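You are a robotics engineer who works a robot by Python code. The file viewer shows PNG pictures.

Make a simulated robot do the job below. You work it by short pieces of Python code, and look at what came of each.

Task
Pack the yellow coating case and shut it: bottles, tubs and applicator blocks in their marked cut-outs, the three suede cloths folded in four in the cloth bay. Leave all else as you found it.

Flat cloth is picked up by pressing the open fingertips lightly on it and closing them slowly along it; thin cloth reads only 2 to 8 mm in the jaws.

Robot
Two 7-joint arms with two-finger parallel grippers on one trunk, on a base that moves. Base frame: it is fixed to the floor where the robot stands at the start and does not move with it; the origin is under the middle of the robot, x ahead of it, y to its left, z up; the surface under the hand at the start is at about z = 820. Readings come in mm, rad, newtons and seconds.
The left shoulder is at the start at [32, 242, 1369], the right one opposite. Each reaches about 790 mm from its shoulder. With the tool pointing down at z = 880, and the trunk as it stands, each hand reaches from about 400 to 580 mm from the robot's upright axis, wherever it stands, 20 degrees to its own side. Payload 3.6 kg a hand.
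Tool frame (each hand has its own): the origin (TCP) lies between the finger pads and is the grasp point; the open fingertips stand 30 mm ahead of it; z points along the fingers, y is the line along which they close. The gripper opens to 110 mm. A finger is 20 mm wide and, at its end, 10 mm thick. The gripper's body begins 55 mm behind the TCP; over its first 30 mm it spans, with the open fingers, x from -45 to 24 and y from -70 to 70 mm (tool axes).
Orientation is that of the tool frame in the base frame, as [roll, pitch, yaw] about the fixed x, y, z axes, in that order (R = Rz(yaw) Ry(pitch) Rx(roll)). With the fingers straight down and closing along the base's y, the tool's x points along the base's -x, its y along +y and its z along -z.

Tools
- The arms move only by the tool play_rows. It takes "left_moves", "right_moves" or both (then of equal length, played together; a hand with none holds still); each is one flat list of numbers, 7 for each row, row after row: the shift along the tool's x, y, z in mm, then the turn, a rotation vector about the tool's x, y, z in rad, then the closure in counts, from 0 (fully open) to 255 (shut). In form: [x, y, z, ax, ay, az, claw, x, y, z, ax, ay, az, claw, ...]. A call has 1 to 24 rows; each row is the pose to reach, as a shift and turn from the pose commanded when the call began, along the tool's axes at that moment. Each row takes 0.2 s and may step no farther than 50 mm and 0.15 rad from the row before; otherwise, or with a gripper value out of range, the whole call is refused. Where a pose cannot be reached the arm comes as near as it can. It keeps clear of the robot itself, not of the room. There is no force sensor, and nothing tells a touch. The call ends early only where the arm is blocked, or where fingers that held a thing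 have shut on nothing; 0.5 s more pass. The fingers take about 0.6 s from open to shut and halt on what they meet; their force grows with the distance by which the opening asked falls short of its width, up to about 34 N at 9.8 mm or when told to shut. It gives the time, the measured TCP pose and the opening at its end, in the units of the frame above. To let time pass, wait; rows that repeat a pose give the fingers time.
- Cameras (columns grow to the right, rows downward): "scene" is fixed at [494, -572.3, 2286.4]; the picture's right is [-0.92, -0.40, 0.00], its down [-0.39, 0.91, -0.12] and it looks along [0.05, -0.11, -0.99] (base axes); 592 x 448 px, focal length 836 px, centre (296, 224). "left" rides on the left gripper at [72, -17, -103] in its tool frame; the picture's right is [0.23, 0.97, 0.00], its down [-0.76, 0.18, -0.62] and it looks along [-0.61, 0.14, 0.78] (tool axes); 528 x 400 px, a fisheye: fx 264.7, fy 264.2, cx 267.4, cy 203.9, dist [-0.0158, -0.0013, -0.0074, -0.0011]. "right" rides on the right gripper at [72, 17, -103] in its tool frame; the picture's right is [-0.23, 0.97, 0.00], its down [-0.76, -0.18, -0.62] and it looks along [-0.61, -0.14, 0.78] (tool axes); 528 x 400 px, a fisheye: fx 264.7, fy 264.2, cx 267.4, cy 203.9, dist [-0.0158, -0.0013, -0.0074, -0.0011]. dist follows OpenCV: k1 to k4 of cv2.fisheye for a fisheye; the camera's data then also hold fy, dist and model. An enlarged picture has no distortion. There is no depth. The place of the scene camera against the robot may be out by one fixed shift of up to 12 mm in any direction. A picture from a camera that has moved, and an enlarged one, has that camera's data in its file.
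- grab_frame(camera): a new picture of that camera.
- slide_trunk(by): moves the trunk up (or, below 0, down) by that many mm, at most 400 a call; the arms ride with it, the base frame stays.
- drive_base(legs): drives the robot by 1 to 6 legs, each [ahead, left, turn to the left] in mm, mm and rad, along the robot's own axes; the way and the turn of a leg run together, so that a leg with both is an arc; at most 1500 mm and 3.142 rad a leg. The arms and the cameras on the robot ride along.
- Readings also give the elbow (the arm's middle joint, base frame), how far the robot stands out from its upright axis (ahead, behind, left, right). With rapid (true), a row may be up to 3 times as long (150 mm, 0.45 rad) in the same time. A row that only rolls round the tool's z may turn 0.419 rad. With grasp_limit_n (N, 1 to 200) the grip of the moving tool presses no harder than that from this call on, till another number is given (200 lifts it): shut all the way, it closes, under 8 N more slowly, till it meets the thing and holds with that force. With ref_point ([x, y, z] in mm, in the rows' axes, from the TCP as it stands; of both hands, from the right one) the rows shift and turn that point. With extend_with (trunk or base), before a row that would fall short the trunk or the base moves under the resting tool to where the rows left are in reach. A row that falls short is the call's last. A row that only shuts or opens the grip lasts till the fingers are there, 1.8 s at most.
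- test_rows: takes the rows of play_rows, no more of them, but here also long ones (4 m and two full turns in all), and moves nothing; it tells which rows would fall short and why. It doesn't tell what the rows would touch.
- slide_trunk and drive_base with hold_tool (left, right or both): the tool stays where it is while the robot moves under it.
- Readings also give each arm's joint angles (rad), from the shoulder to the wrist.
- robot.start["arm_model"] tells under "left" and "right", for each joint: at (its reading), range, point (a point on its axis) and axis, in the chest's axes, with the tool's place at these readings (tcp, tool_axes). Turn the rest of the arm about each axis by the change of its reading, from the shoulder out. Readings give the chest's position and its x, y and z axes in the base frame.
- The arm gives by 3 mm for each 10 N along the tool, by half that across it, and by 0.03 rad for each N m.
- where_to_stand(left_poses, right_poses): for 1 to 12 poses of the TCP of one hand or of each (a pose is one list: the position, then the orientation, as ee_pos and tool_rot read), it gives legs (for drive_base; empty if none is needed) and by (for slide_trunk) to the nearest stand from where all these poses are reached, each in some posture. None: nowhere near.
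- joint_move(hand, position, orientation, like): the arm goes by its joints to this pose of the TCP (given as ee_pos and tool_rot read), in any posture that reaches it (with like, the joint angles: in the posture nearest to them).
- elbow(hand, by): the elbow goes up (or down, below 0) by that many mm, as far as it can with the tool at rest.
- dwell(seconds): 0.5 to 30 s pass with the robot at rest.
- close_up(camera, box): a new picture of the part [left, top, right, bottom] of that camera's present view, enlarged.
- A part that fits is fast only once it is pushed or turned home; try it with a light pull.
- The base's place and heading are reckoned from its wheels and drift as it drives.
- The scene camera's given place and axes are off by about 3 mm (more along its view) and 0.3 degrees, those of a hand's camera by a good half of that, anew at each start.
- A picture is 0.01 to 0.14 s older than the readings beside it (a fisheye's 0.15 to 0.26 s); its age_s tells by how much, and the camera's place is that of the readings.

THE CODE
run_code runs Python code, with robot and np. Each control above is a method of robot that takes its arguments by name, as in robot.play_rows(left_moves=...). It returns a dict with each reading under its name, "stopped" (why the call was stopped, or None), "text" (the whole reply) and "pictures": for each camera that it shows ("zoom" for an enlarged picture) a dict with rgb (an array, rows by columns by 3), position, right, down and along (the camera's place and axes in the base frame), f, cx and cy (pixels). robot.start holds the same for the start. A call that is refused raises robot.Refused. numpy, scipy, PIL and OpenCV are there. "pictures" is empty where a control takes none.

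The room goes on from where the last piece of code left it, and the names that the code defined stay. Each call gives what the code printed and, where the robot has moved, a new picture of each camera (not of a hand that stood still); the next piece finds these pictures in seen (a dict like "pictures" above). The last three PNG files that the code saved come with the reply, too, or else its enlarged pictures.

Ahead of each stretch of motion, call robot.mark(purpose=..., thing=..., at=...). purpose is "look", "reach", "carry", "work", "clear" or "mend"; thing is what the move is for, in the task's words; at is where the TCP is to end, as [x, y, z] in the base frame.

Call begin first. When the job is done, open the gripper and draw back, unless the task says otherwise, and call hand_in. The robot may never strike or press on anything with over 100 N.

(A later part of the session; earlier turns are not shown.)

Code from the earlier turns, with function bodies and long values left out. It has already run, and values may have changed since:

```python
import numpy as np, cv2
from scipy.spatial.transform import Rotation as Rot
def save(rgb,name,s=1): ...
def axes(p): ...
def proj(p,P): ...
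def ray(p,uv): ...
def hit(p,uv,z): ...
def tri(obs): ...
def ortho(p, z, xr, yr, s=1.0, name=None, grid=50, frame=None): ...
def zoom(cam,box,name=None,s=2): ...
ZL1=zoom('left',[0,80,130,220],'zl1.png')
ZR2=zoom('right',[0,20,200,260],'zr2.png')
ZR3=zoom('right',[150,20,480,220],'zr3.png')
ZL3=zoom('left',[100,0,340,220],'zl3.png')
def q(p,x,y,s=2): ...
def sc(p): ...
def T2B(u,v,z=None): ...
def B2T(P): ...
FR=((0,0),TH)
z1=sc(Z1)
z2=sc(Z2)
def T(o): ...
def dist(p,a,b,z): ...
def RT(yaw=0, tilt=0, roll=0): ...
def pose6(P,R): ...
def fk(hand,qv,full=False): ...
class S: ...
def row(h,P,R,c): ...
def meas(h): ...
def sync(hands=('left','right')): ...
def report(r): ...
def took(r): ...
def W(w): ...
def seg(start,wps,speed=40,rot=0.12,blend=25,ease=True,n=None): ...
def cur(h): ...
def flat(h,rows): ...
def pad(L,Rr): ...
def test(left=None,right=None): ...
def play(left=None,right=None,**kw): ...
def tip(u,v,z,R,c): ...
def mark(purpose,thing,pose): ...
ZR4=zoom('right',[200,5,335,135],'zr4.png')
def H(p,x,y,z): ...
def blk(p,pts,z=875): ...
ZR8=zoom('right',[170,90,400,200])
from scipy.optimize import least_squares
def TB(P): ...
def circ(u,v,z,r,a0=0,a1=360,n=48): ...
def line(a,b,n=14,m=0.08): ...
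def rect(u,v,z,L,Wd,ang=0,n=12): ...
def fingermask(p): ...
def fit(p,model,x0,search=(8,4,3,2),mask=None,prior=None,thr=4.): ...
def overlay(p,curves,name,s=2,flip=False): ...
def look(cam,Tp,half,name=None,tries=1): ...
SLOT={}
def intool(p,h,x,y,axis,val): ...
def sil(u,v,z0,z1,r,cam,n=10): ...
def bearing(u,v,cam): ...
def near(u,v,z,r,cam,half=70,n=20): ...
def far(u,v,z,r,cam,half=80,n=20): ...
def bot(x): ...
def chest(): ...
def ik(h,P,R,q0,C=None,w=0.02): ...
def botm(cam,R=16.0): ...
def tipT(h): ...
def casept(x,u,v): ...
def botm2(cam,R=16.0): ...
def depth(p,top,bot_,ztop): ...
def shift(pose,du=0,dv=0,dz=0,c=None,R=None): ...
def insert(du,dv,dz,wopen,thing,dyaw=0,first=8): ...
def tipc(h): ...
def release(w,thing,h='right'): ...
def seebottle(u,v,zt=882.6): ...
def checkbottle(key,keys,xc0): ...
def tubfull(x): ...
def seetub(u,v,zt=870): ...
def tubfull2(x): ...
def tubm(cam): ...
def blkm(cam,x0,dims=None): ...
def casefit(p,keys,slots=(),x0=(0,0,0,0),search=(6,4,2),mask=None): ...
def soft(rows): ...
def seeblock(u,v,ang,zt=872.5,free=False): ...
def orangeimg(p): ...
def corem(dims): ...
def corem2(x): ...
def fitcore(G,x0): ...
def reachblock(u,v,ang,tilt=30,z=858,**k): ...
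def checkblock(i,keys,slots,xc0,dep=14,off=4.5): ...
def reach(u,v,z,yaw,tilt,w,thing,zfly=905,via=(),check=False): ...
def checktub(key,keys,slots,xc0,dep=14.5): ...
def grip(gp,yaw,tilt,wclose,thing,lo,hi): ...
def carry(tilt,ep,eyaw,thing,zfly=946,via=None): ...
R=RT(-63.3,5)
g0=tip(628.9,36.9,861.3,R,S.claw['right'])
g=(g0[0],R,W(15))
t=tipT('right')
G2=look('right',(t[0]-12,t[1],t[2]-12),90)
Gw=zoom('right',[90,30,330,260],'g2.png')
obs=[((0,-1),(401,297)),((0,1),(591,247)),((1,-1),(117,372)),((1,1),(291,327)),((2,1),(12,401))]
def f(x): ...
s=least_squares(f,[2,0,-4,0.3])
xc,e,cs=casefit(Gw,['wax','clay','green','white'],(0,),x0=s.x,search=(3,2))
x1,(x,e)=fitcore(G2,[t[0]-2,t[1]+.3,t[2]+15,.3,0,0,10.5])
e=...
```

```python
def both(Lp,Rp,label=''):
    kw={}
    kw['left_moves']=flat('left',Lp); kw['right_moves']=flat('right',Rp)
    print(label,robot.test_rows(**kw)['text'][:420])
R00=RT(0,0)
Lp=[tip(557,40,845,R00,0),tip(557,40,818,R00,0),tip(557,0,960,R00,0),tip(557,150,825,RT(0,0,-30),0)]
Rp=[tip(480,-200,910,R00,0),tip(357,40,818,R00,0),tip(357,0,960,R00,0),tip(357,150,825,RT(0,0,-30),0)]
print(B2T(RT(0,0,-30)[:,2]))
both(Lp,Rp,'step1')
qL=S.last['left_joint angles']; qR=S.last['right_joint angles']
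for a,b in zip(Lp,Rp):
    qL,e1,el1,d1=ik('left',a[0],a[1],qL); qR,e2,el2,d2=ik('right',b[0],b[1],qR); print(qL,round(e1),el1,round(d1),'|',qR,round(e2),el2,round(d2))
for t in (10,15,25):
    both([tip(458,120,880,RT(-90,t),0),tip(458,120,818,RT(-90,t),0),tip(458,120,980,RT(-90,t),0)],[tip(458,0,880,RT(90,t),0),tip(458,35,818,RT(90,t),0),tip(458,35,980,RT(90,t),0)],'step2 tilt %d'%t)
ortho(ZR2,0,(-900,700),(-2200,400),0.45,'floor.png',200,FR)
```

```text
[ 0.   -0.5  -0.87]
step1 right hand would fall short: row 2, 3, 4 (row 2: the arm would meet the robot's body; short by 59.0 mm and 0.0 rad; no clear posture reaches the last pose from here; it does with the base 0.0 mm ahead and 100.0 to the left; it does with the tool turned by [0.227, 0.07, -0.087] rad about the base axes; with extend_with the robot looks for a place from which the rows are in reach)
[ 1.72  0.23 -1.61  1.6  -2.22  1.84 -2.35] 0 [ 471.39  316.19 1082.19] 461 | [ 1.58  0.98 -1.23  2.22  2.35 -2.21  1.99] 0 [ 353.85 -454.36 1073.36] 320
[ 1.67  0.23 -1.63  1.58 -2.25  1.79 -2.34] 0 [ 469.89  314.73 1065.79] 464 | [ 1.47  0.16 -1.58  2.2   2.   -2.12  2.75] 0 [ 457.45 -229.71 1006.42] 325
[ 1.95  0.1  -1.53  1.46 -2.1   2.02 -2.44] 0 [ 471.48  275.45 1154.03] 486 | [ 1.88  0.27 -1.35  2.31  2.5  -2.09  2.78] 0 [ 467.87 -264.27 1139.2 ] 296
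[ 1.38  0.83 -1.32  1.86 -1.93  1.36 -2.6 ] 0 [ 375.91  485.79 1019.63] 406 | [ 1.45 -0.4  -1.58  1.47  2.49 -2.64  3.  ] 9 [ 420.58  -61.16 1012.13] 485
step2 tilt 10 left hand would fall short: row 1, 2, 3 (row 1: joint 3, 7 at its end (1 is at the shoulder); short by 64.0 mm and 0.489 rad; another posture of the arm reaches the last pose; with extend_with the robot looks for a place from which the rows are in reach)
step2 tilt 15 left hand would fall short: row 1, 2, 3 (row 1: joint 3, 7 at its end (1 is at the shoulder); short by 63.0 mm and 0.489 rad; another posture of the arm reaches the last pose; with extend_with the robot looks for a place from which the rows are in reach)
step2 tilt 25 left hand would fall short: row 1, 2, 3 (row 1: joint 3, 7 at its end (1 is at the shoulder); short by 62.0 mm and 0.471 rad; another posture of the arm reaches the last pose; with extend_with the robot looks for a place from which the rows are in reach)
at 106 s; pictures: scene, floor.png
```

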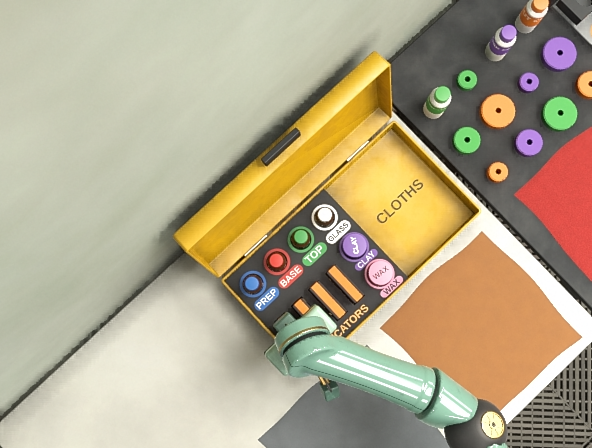

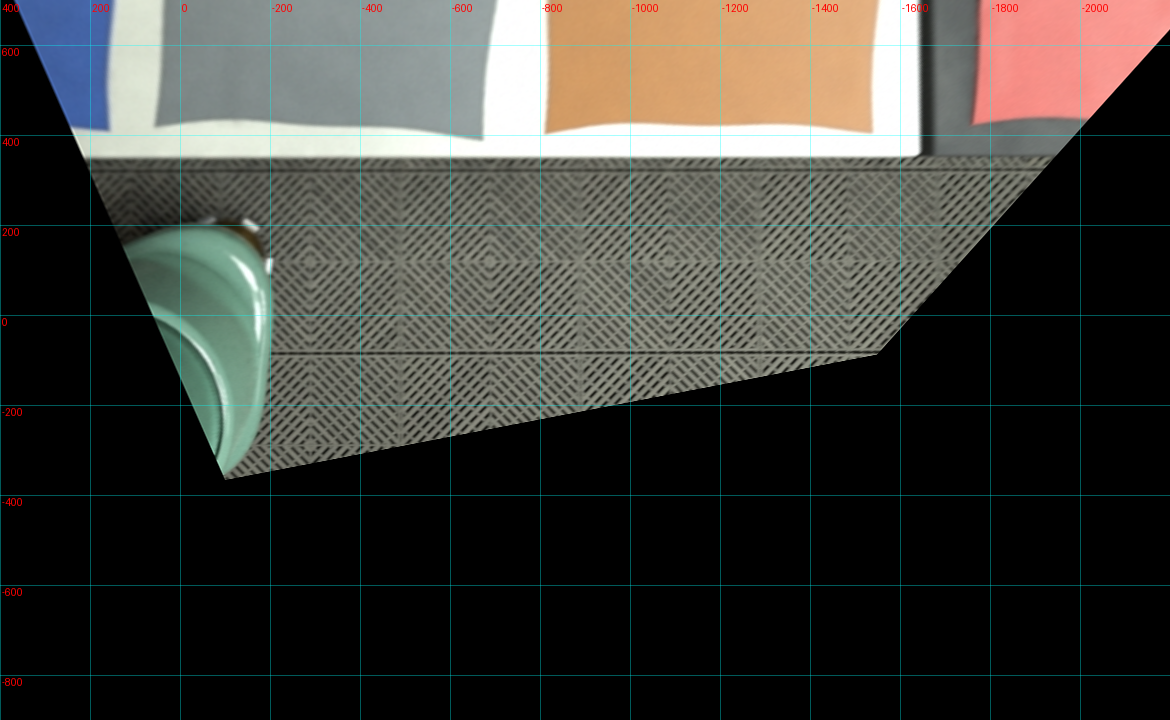

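```python
def shiftT(p,du,dv): return (p[0]+T2B(du,dv,0),p[1],p[2])
for back in (0,40,70,100):
  for side in (0,60):
    for hd in (0,180):
        mid=[tip(560,-200,900,RT(hd/2,0),0)]
        Rp=mid+[shiftT(p,back,-side) for p in (tip(357,44,845,RT(hd-.1,0),0),tip(357,44,818,RT(hd,0),0),tip(357,90,960,RT(hd,0),0),tip(357,-60,828,RT(hd,0),0))]
        print(back,side,hd,robot.test_rows(right_moves=flat('right',Rp))['text'][:130])
```

```text
0 0 0 right hand would fall short: row 2, 3, 4, 5 (row 2: the arm would meet the robot's body; short by 45.0 mm and 0.0 rad; the last po
0 0 180 every row is in reach
0 60 0 right hand would fall short: row 2, 3, 4, 5 (row 2: the arm would meet the robot's body; short by 31.0 mm and 0.0 rad; the last po
0 60 180 right hand would fall short: row 5 (row 5: joint 4 at its end (1 is at the shoulder); short by 63.0 mm and 0.0 rad; the last pose 
40 0 0 every row is in reach
40 0 180 every row is in reach
40 60 0 every row is in reach
40 60 180 every row is in reach
70 0 0 every row is in reach
70 0 180 every row is in reach
70 60 0 every row is in reach
70 60 180 every row is in reach
100 0 0 every row is in reach
100 0 180 every row is in reach
100 60 0 every row is in reach
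100 60 180 every row is in reach
at 106 s; pictures: scene
```

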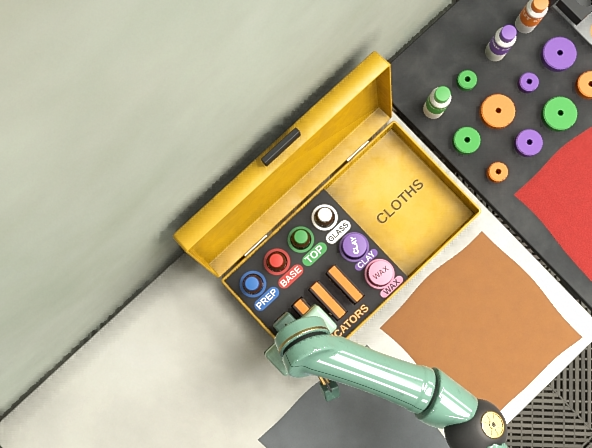

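```python
def RL(yaw,lean_u=0,lean_v=0,tilt=0):
    """heading and tilt as RT, then the whole tool leant in table axes: fingers point toward +u by lean_u, toward +v by lean_v (deg)"""
    return Rot.from_rotvec(T2B(np.radians(lean_v),-np.radians(lean_u),0)).as_matrix()@RT(yaw,tilt)
print(B2T(RL(180,20,0)[:,2]),B2T(RL(180,0,20)[:,2]))
Lp=[tip(550,200,900,RT(60,10),0),tip(553,120,880,RT(130,5),0)]; Rp=[tip(600,-200,910,RT(60,0),0),tip(450,-60,890,RT(130,0),0)]
for v,z,lv in ((40,845,0),(40,818,0),(-20,965,0),(30,900,-10),(110,828,-20),(140,860,-15)):
    Lp.append(tip(557,v,z,RL(180,0,lv),0)); Rp.append(tip(357,v,z,RL(180,0,lv),0))
Lp+=[tip(500,150,880,RT(225,6),0),tip(458,95,845,RT(270,12),0),tip(458,95,818,RT(270,12),0),tip(458,95,1000,RT(270,12),0)]
Rp+=[tip(400,20,880,RT(135,6),0),tip(458,10,845,RT(90,12),0),tip(458,10,818,RT(90,12),0),tip(458,10,1000,RT(90,12),0)]
for u,z,lu in ((790,1000,25),(790,935,25),(720,870,25),(665,832,25)):
    Lp.append(tip(u,75,z,RL(270,lu,0,12),0)); Rp.append(tip(u,-10,z,RL(90,lu,0,12),0))
# rotation vectors are relative to the start, so test in the arm model as well
both(Lp,Rp)
qL=S.last['left_joint angles']; qR=S.last['right_joint angles']
for a,b in zip(Lp,Rp):
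    qL,e1,el1,d1=ik('left',a[0],a[1],qL); qR,e2,el2,d2=ik('right',b[0],b[1],qR); print(qL,round(e1),el1.round(),round(d1),'|',qR,round(e2),el2.round(),round(d2))
```

```text
[ 0.34  0.   -0.94] [ 0.    0.34 -0.94]
 left hand would fall short: row 3, 4, 5, 6, 7, 8, 9, 10, 11, 12, 13, 14, 15, 16 (row 3: joint 7 at its end (1 is at the shoulder); short by 30.0 mm and 1.902 rad; another posture of the arm reaches the last pose; with extend_with the robot looks for a place from which the rows are in reach)
[ 1.79  0.64 -1.53  1.95 -2.43  2.15 -1.54] 0 [ 429.  438. 1106.] 384 | [ 1.46  0.71 -1.02  1.7   2.32 -2.48  0.81] 0 [ 405. -393. 1037.] 440
[ 1.55  0.39 -1.28  1.71 -2.65  2.4  -0.5 ] 0 [ 454.  366. 1041.] 438 | [ 1.37  0.46 -1.12  2.2   2.48 -2.63  0.43] 0 [ 431. -326.  998.] 325
[ 1.4   0.17 -1.19  1.59 -2.86  2.37  0.4 ] 0 [453. 301. 994.] 461 | [ 1.21  0.09 -1.3   2.22  2.48 -2.86  0.1 ] 0 [ 426. -211.  939.] 320
[ 1.35  0.18 -1.21  1.58 -2.86  2.29  0.43] 0 [447. 301. 980.] 464 | [ 1.12  0.11 -1.32  2.2   2.36 -2.86  0.02] 0 [ 409. -217.  915.] 324
[ 1.7  -0.02 -1.18  1.39 -2.74  2.51  0.37] 0 [ 473.  239. 1088.] 499 | [ 1.62  0.24 -1.11  2.36  2.83 -2.63  0.06] 0 [ 468. -259. 1064.] 284
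[ 1.41  0.21 -1.04  1.67 -2.77  2.35  0.42] 0 [ 455.  313. 1002.] 446 | [ 1.56  0.02 -1.37  2.14  2.7  -2.69  0.11] 0 [ 466. -188. 1038.] 340
[ 1.07  0.47 -0.84  1.84 -2.69  2.11  0.32] 0 [389. 396. 928.] 411 | [ 1.43 -0.29 -1.56  1.67  2.6  -2.79  0.07] 0 [ 432.  -92. 1002.] 446
[ 1.19  0.54 -0.88  1.87 -2.67  2.23  0.3 ] 0 [401. 414. 961.] 404 | [ 1.46 -0.34 -1.47  1.64  2.6  -2.79  0.06] 0 [ 430.  -77. 1016.] 452
[ 1.27  0.52 -0.96  2.01 -2.86  2.62  1.02] 0 [414. 409. 978.] 371 | [ 1.32  0.24 -1.17  2.17  2.4  -2.55  0.47] 0 [ 442. -257.  975.] 333
[ 1.1   0.47 -0.98  2.19 -2.86  2.38  2.11] 0 [394. 392. 932.] 328 | [ 1.13  0.34 -1.04  2.11  2.03 -2.38  0.81] 0 [ 408. -290.  931.] 347
[ 1.05  0.48 -1.02  2.17 -2.86  2.28  2.14] 0 [383. 397. 921.] 333 | [ 1.04  0.33 -1.03  2.09  1.93 -2.38  0.74] 0 [ 391. -288.  908.] 352
[ 1.53  0.4  -0.88  2.13 -2.59  2.63  2.14] 0 [ 452.  375. 1044.] 343 | [ 1.67  0.35 -1.06  2.05  2.51 -2.32  0.97] 0 [ 462. -293. 1082.] 361
[ 1.7   0.07 -0.93  0.9  -2.75  1.83  1.62] 0 [ 475.  273. 1092.] 565 | [ 1.78  0.12 -1.15  0.9   1.69 -1.7  -0.38] 0 [ 474. -220. 1114.] 566
[ 1.56  0.09 -0.93  0.96 -2.78  1.73  1.67] 0 [ 470.  279. 1050.] 559 | [ 1.67  0.14 -1.19  0.95  1.59 -1.58 -0.4 ] 0 [ 473. -228. 1077.] 560
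[ 1.34  0.26 -1.    1.42 -2.86  1.77  1.89] 0 [446. 330. 986.] 493 | [ 1.51  0.33 -1.27  1.41  1.48 -1.57 -0.12] 0 [ 455. -284. 1029.] 494
[ 1.28  0.38 -1.13  1.67 -2.86  1.73  2.1 ] 0 [428. 364. 967.] 447 | [ 1.42  0.42 -1.32  1.66  1.38 -1.58  0.05] 0 [ 439. -311. 1003.] 448
at 106 s; pictures: scene
```

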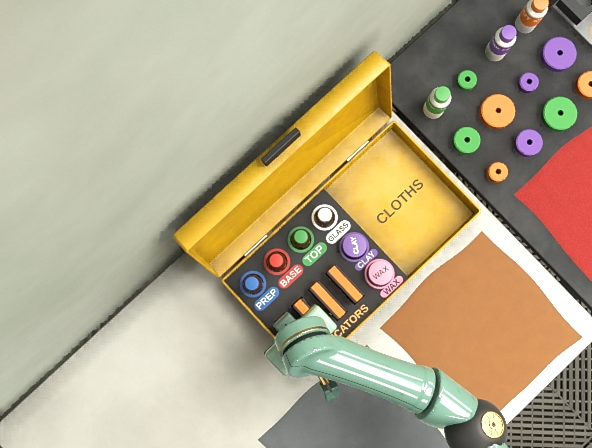

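```python
def flat(h,rows):
    o=[]; prev=np.zeros(3)
    for P,R,c in rows:
        r=row(h,P,R,c); w=np.array(r[3:6]); a=np.linalg.norm(w)
        if a>1e-6:
            cands=[w/a*(a+2*np.pi*k) for k in(-1,0,1)]; w=min(cands,key=lambda z:np.linalg.norm(z-prev))
        prev=w; o+=r[:3]+[float(z) for z in w]+r[6:]
    return o
both(Lp[:12],Rp[:12]); both(Lp,Rp)
qL=np.array([1.5,0.4,-1.2,2.0,2.0,-2.3,0.8])
for a in Lp[8:]:
    qL,e1,el1,d1=ik('left',a[0],a[1],qL); print(qL,round(e1),el1.round(),round(d1))
```

```text
every row is in reach
 every row is in reach
[ 1.31  0.55 -1.01  2.01  2.39 -2.53 -0.02] 0 [416. 414. 988.] 370
[ 1.16  0.5  -1.05  2.19  2.03 -2.26  0.71] 0 [400. 401. 948.] 328
[ 1.07  0.5  -1.04  2.17  1.93 -2.25  0.64] 0 [385. 400. 926.] 333
[ 1.7   0.51 -1.07  2.13  2.53 -2.24  0.87] 0 [ 447.  402. 1091.] 342
[ 1.8   0.13 -1.2   0.9   1.71 -1.68 -0.38] 0 [ 475.  287. 1118.] 565
[ 1.69  0.16 -1.23  0.96  1.61 -1.56 -0.4 ] 0 [ 473.  296. 1081.] 559
[ 1.54  0.34 -1.31  1.42  1.49 -1.54 -0.12] 0 [ 457.  352. 1036.] 493
[ 1.45  0.43 -1.36  1.67  1.39 -1.55  0.06] 0 [ 442.  378. 1011.] 447
at 106 s; pictures: scene
```

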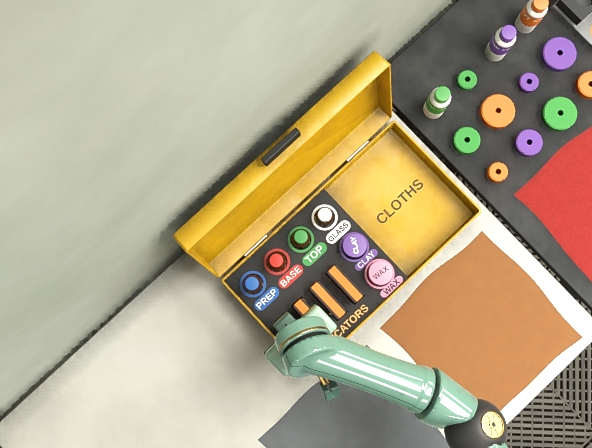

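```python
release(27,'applicator block')
sync()
def smooth(t): return t*t*(3-2*t)
tl=tipT('left'); tr=tipT('right'); sL=cur('left'); sR=cur('right')
N=24; Lr=[]; Rr=[]
for i in range(1,N+1):
    f=i/N; g=smooth(f)
    Lr.append(tip(tl[0]+(557-tl[0])*g,tl[1]+(40-tl[1])*g,tl[2]+(848-tl[2])*smooth(max(0,(f-.4)/.6)),RT(-14.6+194.6*f,24.9*(1-f)),W(60+(42-60)*min(1,f*2))))
    if i<=2: Rr.append(tip(tr[0],tr[1],tr[2]+(12,30)[i-1],sR[1],sR[2])); continue
    f=(i-2)/(N-2); g=smooth(f); gu=smooth(min(1,f*1.2))
    z=tr[2]+30+12*min(1,f*8)+(848-tr[2]-42)*smooth(max(0,(f-.4)/.6))
    Rr.append(tip(tr[0]+(357-tr[0])*gu,tr[1]+(40-tr[1])*g,z,RT(1+179*f,5*(1-f)),W(27+15*min(1,f*3))))
if test(Lr,Rr):
    mark('reach','blue suede cloth',Rr[-1]); play(Lr,Rr); took(robot.dwell(seconds=0.5))
```

```text
t 106.1 stopped: None
  left T [531.59 281.63 950.1 ] tip [543.83 278.45 922.89] w 59.5 elbow [ 306.67  550.88 1115.  ] q [1.86, 1.18, -1.57, 2.32, -2.33, 1.58, -2.69]
  right T [ 676.45 -295.8   895.5 ] tip [ 679.12 -295.64  865.62] w 27.0 elbow [ 395.88 -396.86 1017.  ] q [1.36, 0.71, -0.89, 1.35, 1.9, -2.21, 1.21]
    right err T [-0.22  0.25  0.3 ] rot deg [ 0.07  0.16 -0.08]
test 24 rows: every row is in reach
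Traceback (most recent call last):
  File "code75", line 14, in <module>
    mark('reach','blue suede cloth',Rr[-1]); play(Lr,Rr); took(robot.dwell(seconds=0.5))
                                             ~~~~^^^^^^^
Refused: row 1 steps farther than a row can; nothing moved
at 106 s; pictures: scene, right
```

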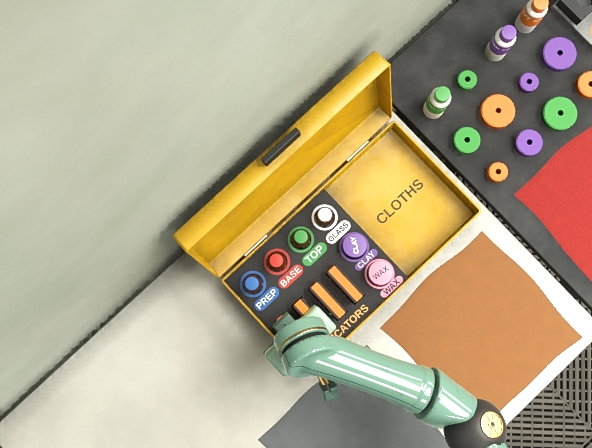

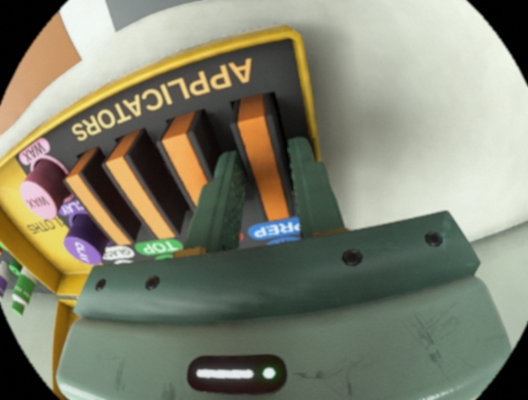

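```python
def ht(R):
    y=B2T(R[:,1]); hd=np.degrees(np.arctan2(y[1],y[0]))-90; z=B2T(R[:,2]); a=np.radians(hd)
    return hd,np.degrees(np.arctan2(z[0]*np.cos(a)+z[1]*np.sin(a),-z[2]))
def steps(h,rows):
    a=[cur(h)]+rows
    return round(max(np.linalg.norm(a[i+1][0]-a[i][0]) for i in range(len(rows))),1),round(max(Rot.from_matrix(a[i+1][1]@a[i][1].T).magnitude() for i in range(len(rows))),3)
h0,t0=ht(sL[1]); print(h0,t0,ht(sR[1]))
Lr=[]
for i in range(1,N+1):
    f=i/N; g=smooth(f)
    Lr.append(tip(tl[0]+(557-tl[0])*g,tl[1]+(40-tl[1])*g,tl[2]+(848-tl[2])*smooth(max(0,(f-.4)/.6)),RT(h0+(180-h0)*f,t0*(1-f)),W(60+(42-60)*min(1,f*2))))
print(steps('left',Lr),steps('right',Rr))
mark('reach','blue suede cloth',Rr[-1]); play(Lr,Rr); took(robot.dwell(seconds=0.5))
```

```text
-15.097717286663297 24.92408493209615 (np.float64(1.024393889568941), np.float64(5.099389589385439))
(np.float64(15.4), 0.143) (np.float64(34.5), 0.142)
t 111.3 stopped: None
  left T [557.08  39.95 877.2 ] tip [557.11  39.9  847.2 ] w 43.5 elbow [ 465.47  313.83 1039.9 ] q [1.57, 0.22, -1.41, 1.6, -2.5, 2.08, 0.64]
  right T [357.21  39.41 877.8 ] tip [357.21  39.45 847.8 ] w 41.0 elbow [ 448.72 -221.44  983.  ] q [1.38, 0.13, -1.41, 2.22, 2.23, -2.44, -0.2]
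    left err T [ 0.08 -0.05 -0.8 ] rot deg [-0.11 -0.02  0.12]
    right err T [ 0.21 -0.59 -0.2 ] rot deg [ 0.08 -0.04  0.3 ]
t 111.8 stopped: None
  left T [557.34  39.84 877.3 ] tip [557.37  39.86 847.3 ] w 43.5 elbow [ 465.36  313.57 1041.1 ] q [1.57, 0.22, -1.41, 1.6, -2.5, 2.08, 0.64]
  right T [357.25  39.32 877.7 ] tip [357.25  39.36 847.7 ] w 41.0 elbow [ 448.72 -221.44  983.  ] q [1.38, 0.13, -1.41, 2.23, 2.23, -2.44, -0.19]
at 112 s; pictures: scene, right, left
```

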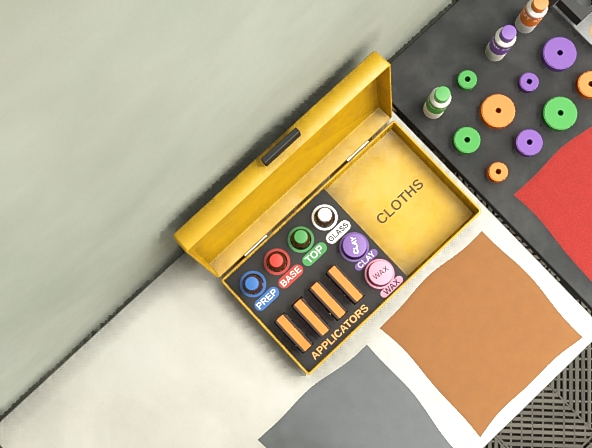

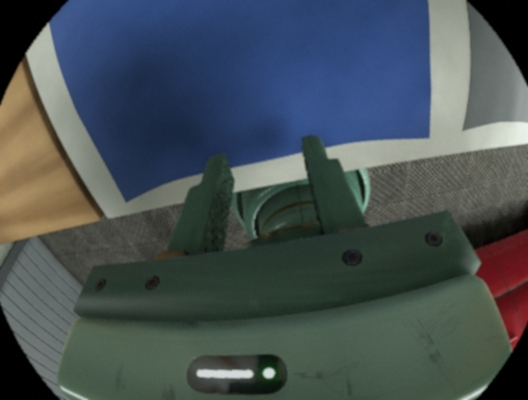

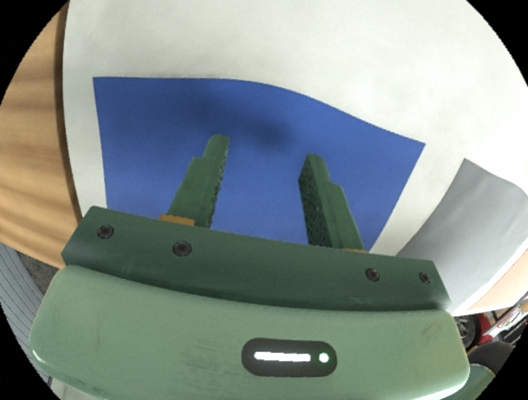

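```python
def cmask(rgb,col):
    im=rgb.astype(float); r,g,b=im[...,0],im[...,1],im[...,2]
    if col=='blue': return (b>r*1.45)&(b>g*1.25)&(b>35)
    if col=='orange': return (r>g*1.2)&(g>b*1.2)&(g<r*.8)&(b>r*.3)
def corner(p,col,guess,z,dirv,rad=18,s=8):
    im=ortho(p,z,(guess[0]-rad,guess[0]+rad),(guess[1]-rad,guess[1]+rad),s,frame=FR); m=cv2.morphologyEx(cmask(im,col).astype(np.uint8),cv2.MORPH_OPEN,np.ones((3,3),np.uint8))>0
    ii,jj=np.nonzero(m); U=guess[0]+rad-ii/s; V=guess[1]+rad-jj/s; k=np.argmax(U*dirv[0]+V*dirv[1]); return np.array([U[k],V[k]])
CG={'NL':((329,166),(-1,1)),'NR':((333,-80),(-1,-1)),'FL':((578,167),(1,1)),'FR':((582,-77),(1,-1))}
for n,p,z,ks in (('ZL3',ZL3,821,CG),('ZR3',ZR3,819,('NL','NR','FR')),('ZR4',ZR4,820,('FL','FR')),('ZR8',ZR8,819,('FR',))):
    print(n,{k:corner(p,'blue',CG[k][0],z,CG[k][1]) for k in ks})
print('grey far width: scene',np.linalg.norm(H(z2,877,856,821.7)-H(z1,808,728,821.7)),'ZR3',[np.linalg.norm(H(ZR3,318,810,z)-H(ZR3,68,764,z)) for z in (818,820)],'ZL1',[np.linalg.norm(H(ZL1,654,849,z)-H(ZL1,259,622,z)) for z in (820,822)])
for h,ks in (('left',('FL','FR')),('right',('NL','NR'))):
    ps={k:look(h,(*CG[k][0],820),25) for k in ks}
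    for z in (816,819,822,825):
        c=[corner(ps[k],'blue',CG[k][0],z,CG[k][1]) for k in ks]; print(h,z,c,round(np.linalg.norm(c[0]-c[1]),1))
ortho(robot.grab_frame(camera='left')['pictures']['left'],821,(300,650),(-150,220),2.5,'ol.png',50,FR);ortho(robot.grab_frame(camera='right')['pictures']['right'],821,(300,650),(-150,220),2.5,'or.png',50,FR);
```

```text
ZL3 {'NL': array([330.38, 166.62]), 'NR': array([335., -80.]), 'FL': array([577.88, 167.  ]), 'FR': array([583.25, -77.62])}
ZR3 {'NL': array([331., 168.]), 'NR': array([335.  , -77.75]), 'FR': array([581.25, -75.25])}
ZR4 {'FL': array([577.62, 168.75]), 'FR': array([585.12, -78.12])}
ZR8 {'FR': array([587.88, -78.12])}
grey far width: scene 248.02901725183503 ZR3 [np.float64(247.42697865156447), np.float64(246.25987026169852)] ZL1 [np.float64(251.43242921455587), np.float64(250.22390996815088)]
left 816 [array([584.12, 174.  ]), array([586.62, -78.5 ])] 252.5
left 819 [array([585.  , 171.75]), array([587.38, -76.  ])] 247.8
left 822 [array([585.75, 169.75]), array([588.25, -73.38])] 243.1
left 825 [array([586.62, 167.5 ]), array([588.88, -71.12])] 238.6
right 816 [array([330.88, 174.5 ]), array([336.75, -82.75])] 257.3
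right 819 [array([332.62, 171.75]), array([338.38, -80.88])] 252.7
right 822 [array([334.38, 169.  ]), array([340.12, -79.  ])] 248.1
right 825 [array([336.25, 166.25]), array([341.88, -77.12])] 243.4
at 112 s; pictures: ol.png, or.png
```

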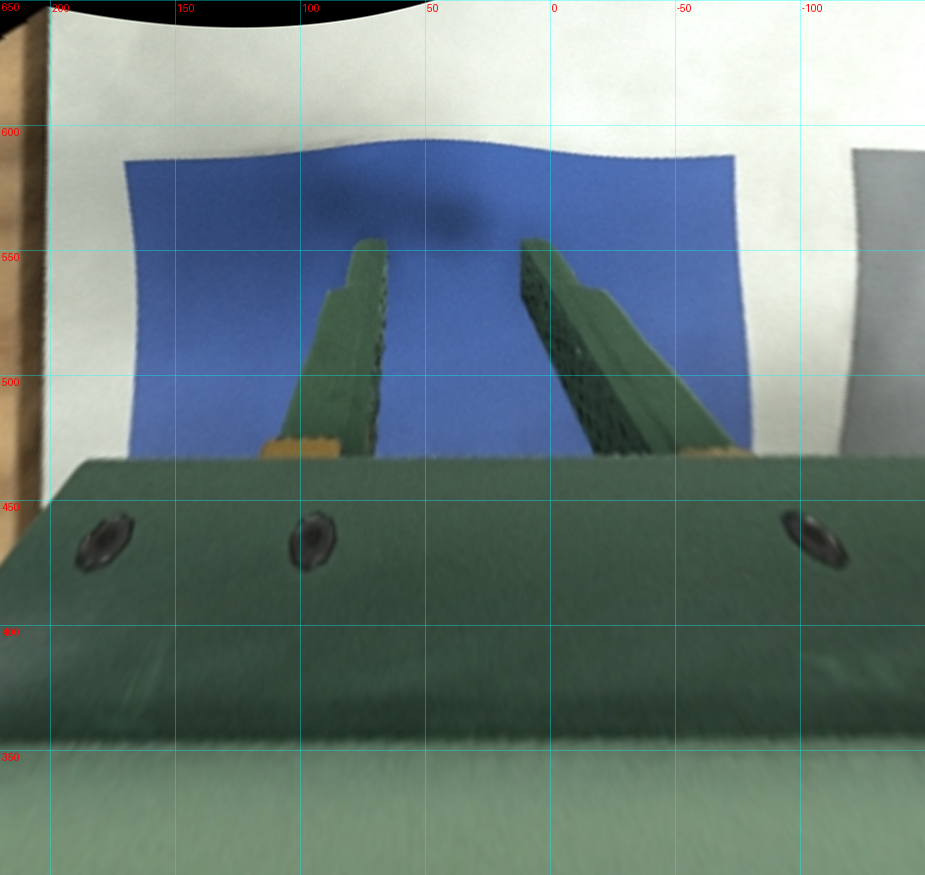

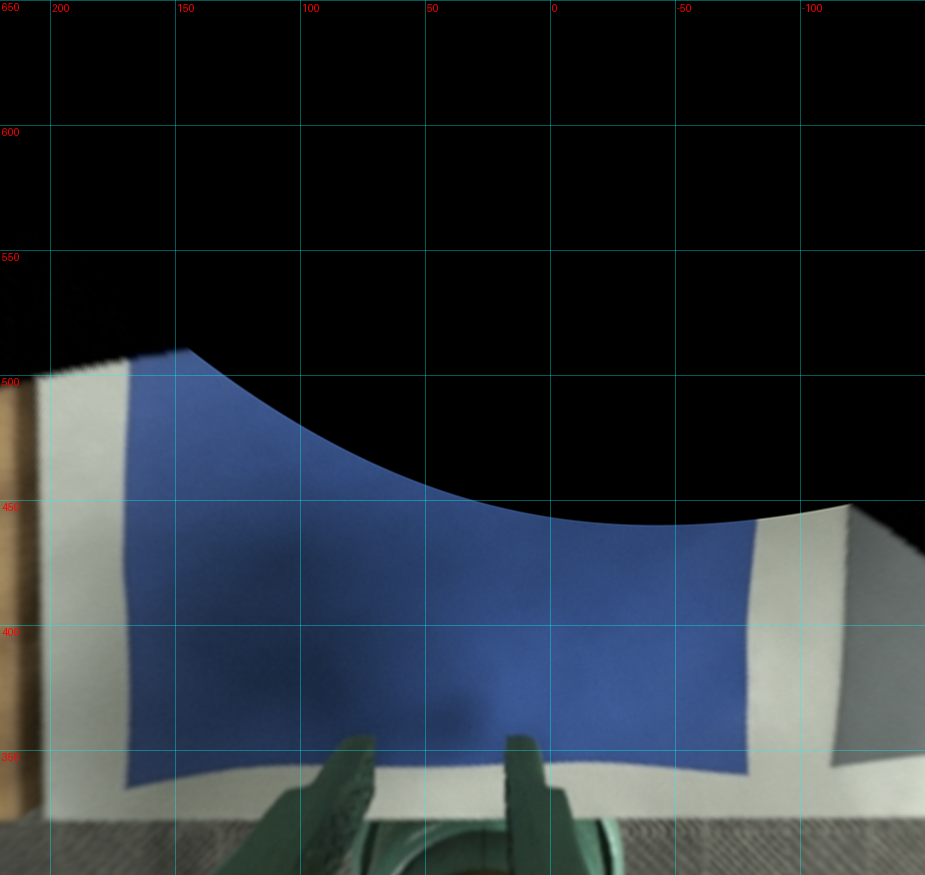

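```python
sync(); R180=RT(180,0); c=W(42)
Lr=[tip(568,43.5,836,R180,c),tip(572,45,826,R180,c),tip(572,45,821,R180,c),tip(572,45,818.5,R180,c)]
Rr=[tip(363.5,41.5,837,R180,c),tip(366,42,828,R180,c),tip(366,42,823,R180,c),tip(366,42,820.5,R180,c)]
mark('reach','blue suede cloth',Rr[-1]); play(Lr,Rr)
a=look('left',(572,45,825),70,'a.png'); b=look('right',(366,42,825),70,'b.png')
```

```text
t 113.2 stopped: None
  left T [571.71  45.66 849.6 ] tip [571.59  45.67 819.6 ] w 40.5 elbow [ 462.58  313.45 1026.2 ] q [1.53, 0.22, -1.42, 1.53, -2.51, 2.02, 0.61]
  right T [366.07  42.61 850.4 ] tip [366.07  42.65 820.4 ] w 41.0 elbow [ 441.08 -226.94  965.  ] q [1.32, 0.14, -1.44, 2.18, 2.1, -2.39, -0.3]
    left err T [-0.29  0.66  1.1 ] rot deg [0.12 0.2  0.01]
    right err T [ 0.07  0.61 -0.1 ] rot deg [ 0.08 -0.04  0.07]
at 113 s; pictures: scene, right, left, a.png, b.png
```

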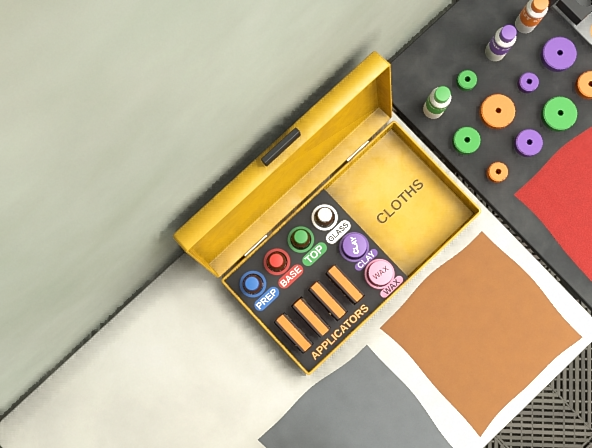

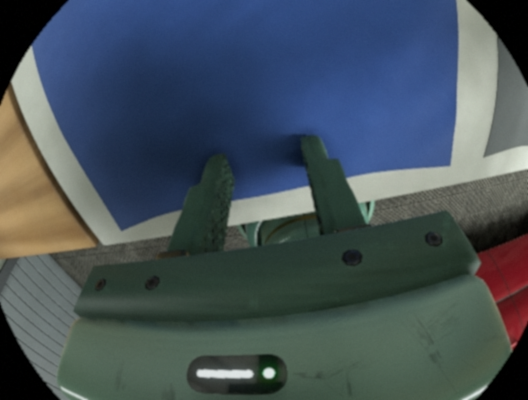

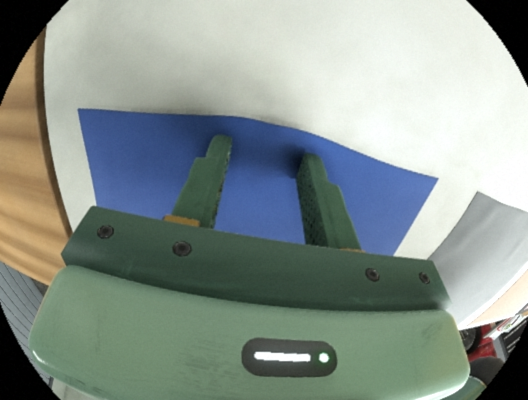

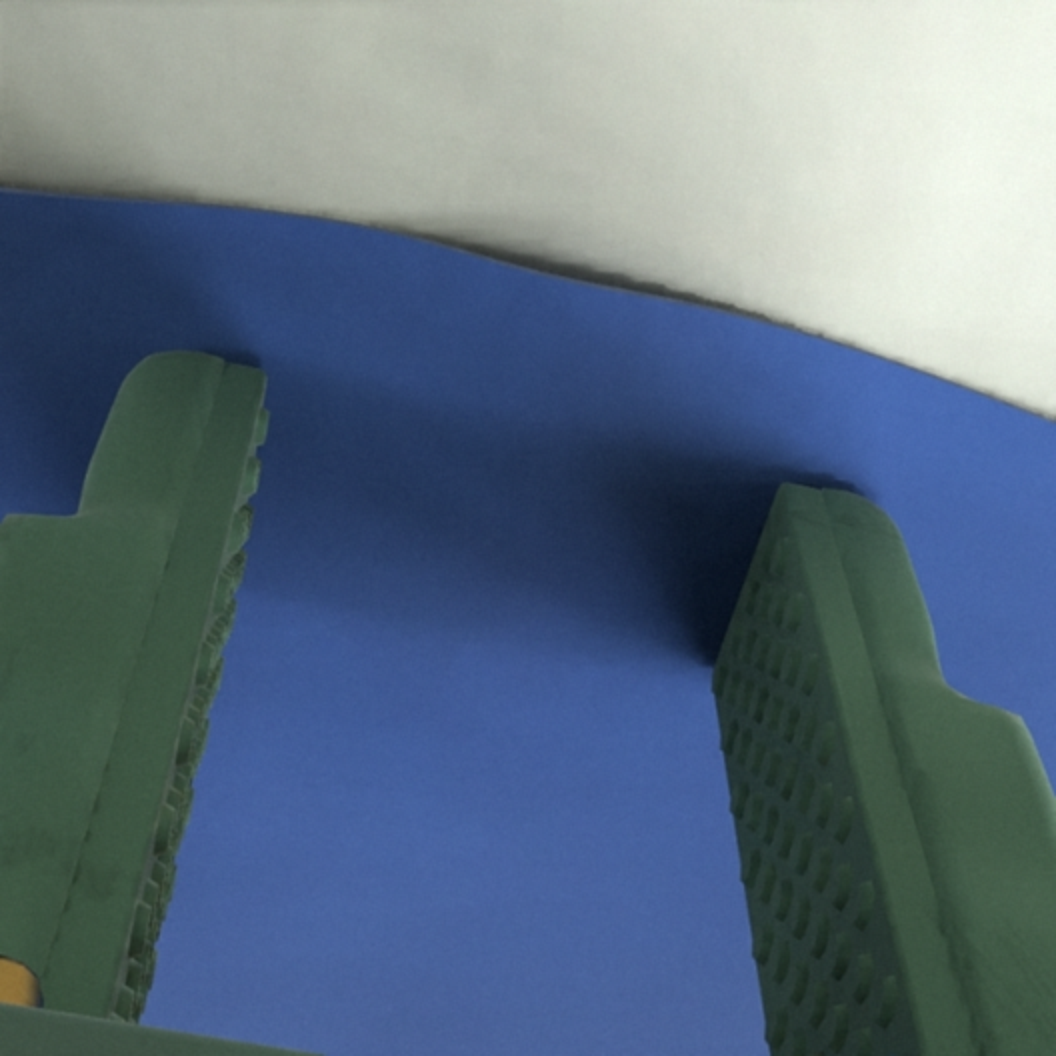

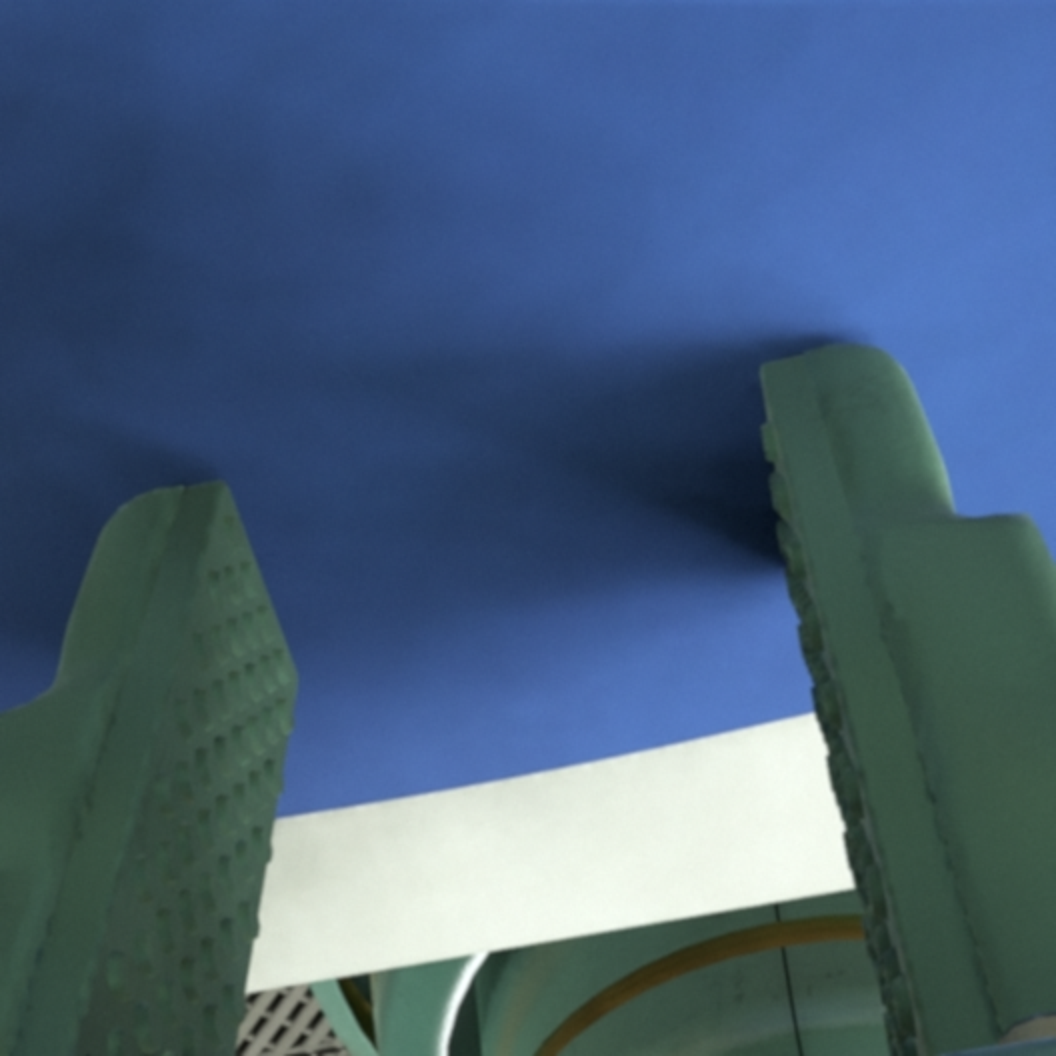

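```python
def closing(h,dz,ws=(38,33.5,29,24.5,20,16,12,0,0)):
    s=cur(h); p=shift(s,0,0,dz); return [p]+[(p[0],p[1],W(w)) for w in ws]
mark('work','blue suede cloth',cur('right')); play(closing('left',-0.2),closing('right',-1.6))
a=look('left',(572,45,825),70,'a.png'); b=look('right',(366,42,825),70,'b.png')
```

```text
t 131.2 stopped: None
  left T [571.47  45.22 849.7 ] tip [571.26  45.2  819.7 ] w 2.2 elbow [ 462.66  312.51 1026.  ] q [1.53, 0.22, -1.42, 1.52, -2.5, 2.02, 0.61]
  right T [366.19  42.33 849.2 ] tip [366.1   42.22 819.2 ] w 0.0 elbow [ 441.08 -226.94  965.  ] q [1.32, 0.14, -1.45, 2.17, 2.1, -2.39, -0.3]
    left err T [-0.53  0.22  1.4 ] rot deg [ 0.13  0.38 -0.05]
    right err T [0.19 0.33 0.3 ] rot deg [-0.12  0.24  0.12]
at 131 s; pictures: scene, right, left, a.png, b.png
```

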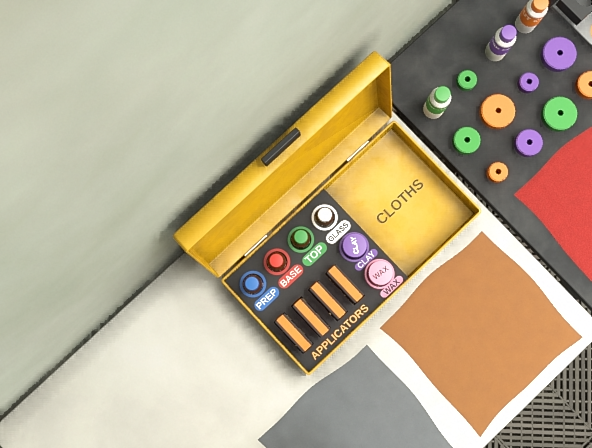

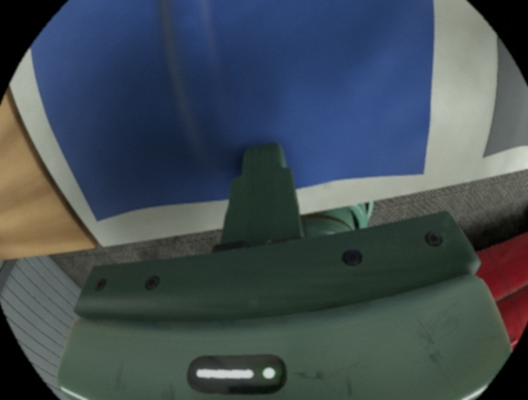

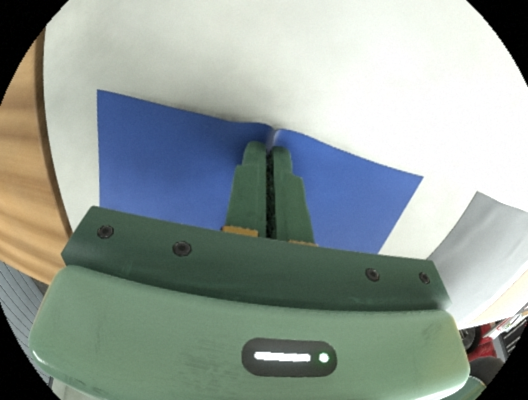

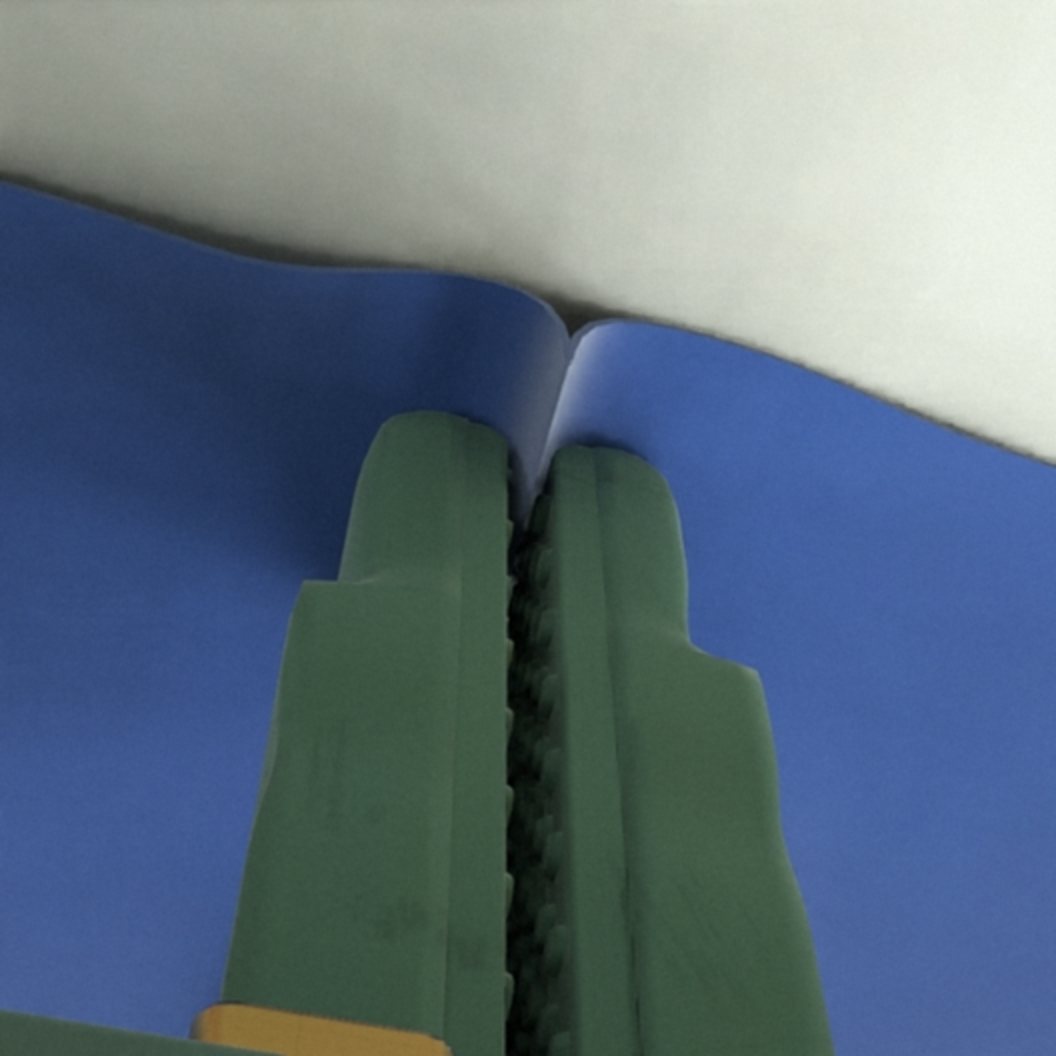

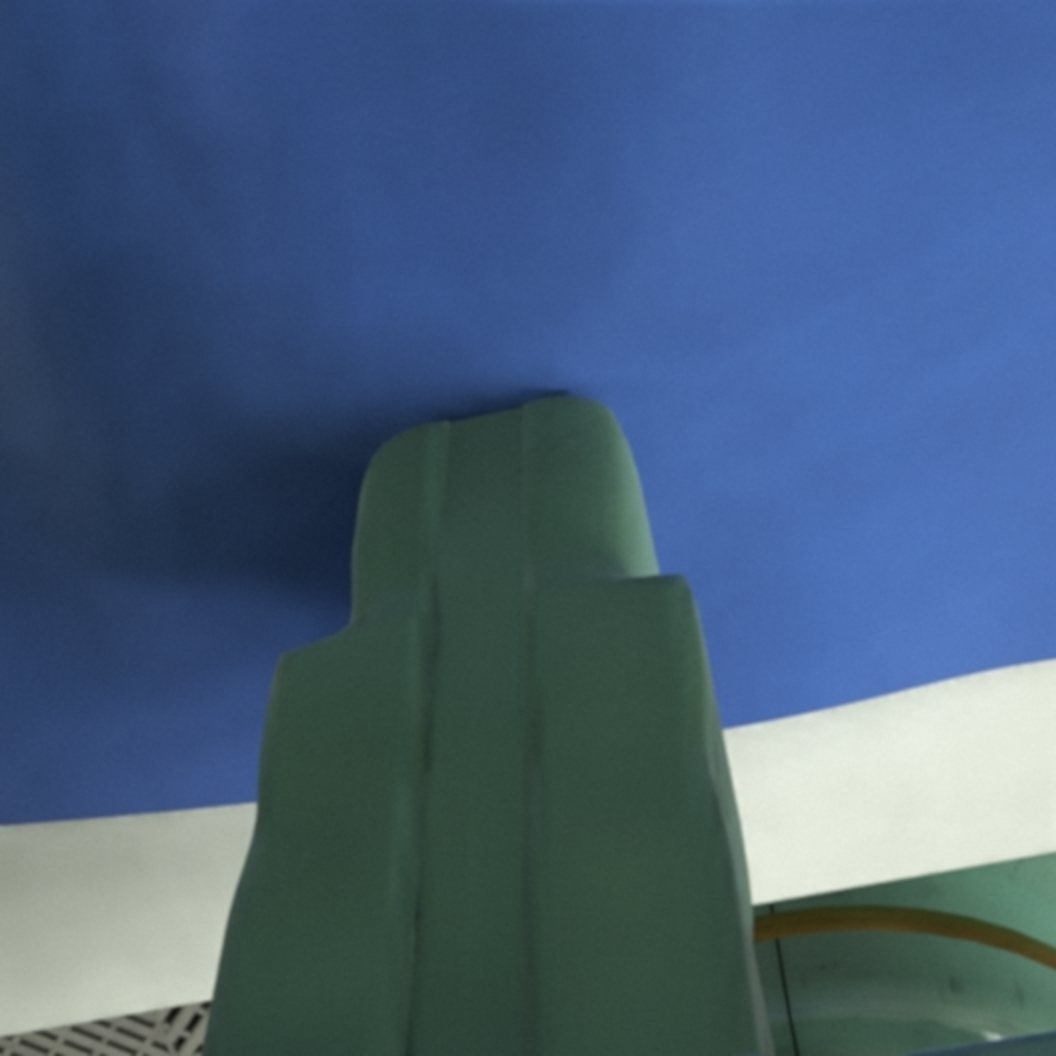

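```python
pl=robot.grab_frame(camera='left')['pictures']['left']; pr=robot.grab_frame(camera='right')['pictures']['right']
ortho(pl,820,(300,650),(-150,220),2.5,'ol.png',50,FR); ortho(pr,820,(300,650),(-150,220),2.5,'or.png',50,FR)
for h,p,ks in (('left',pl,('FL','FR')),('right',pr,('NL','NR'))):
    print(h,[corner(p,'blue',CG[k][0],820,CG[k][1],rad=40,s=3) for k in ks])
```

```text
left [array([598.67, 152.33]), array([585.67, -57.67])]
right [array([351.33, 184.67]), array([339.  , -56.67])]
at 131 s; pictures: ol.png, or.png
```

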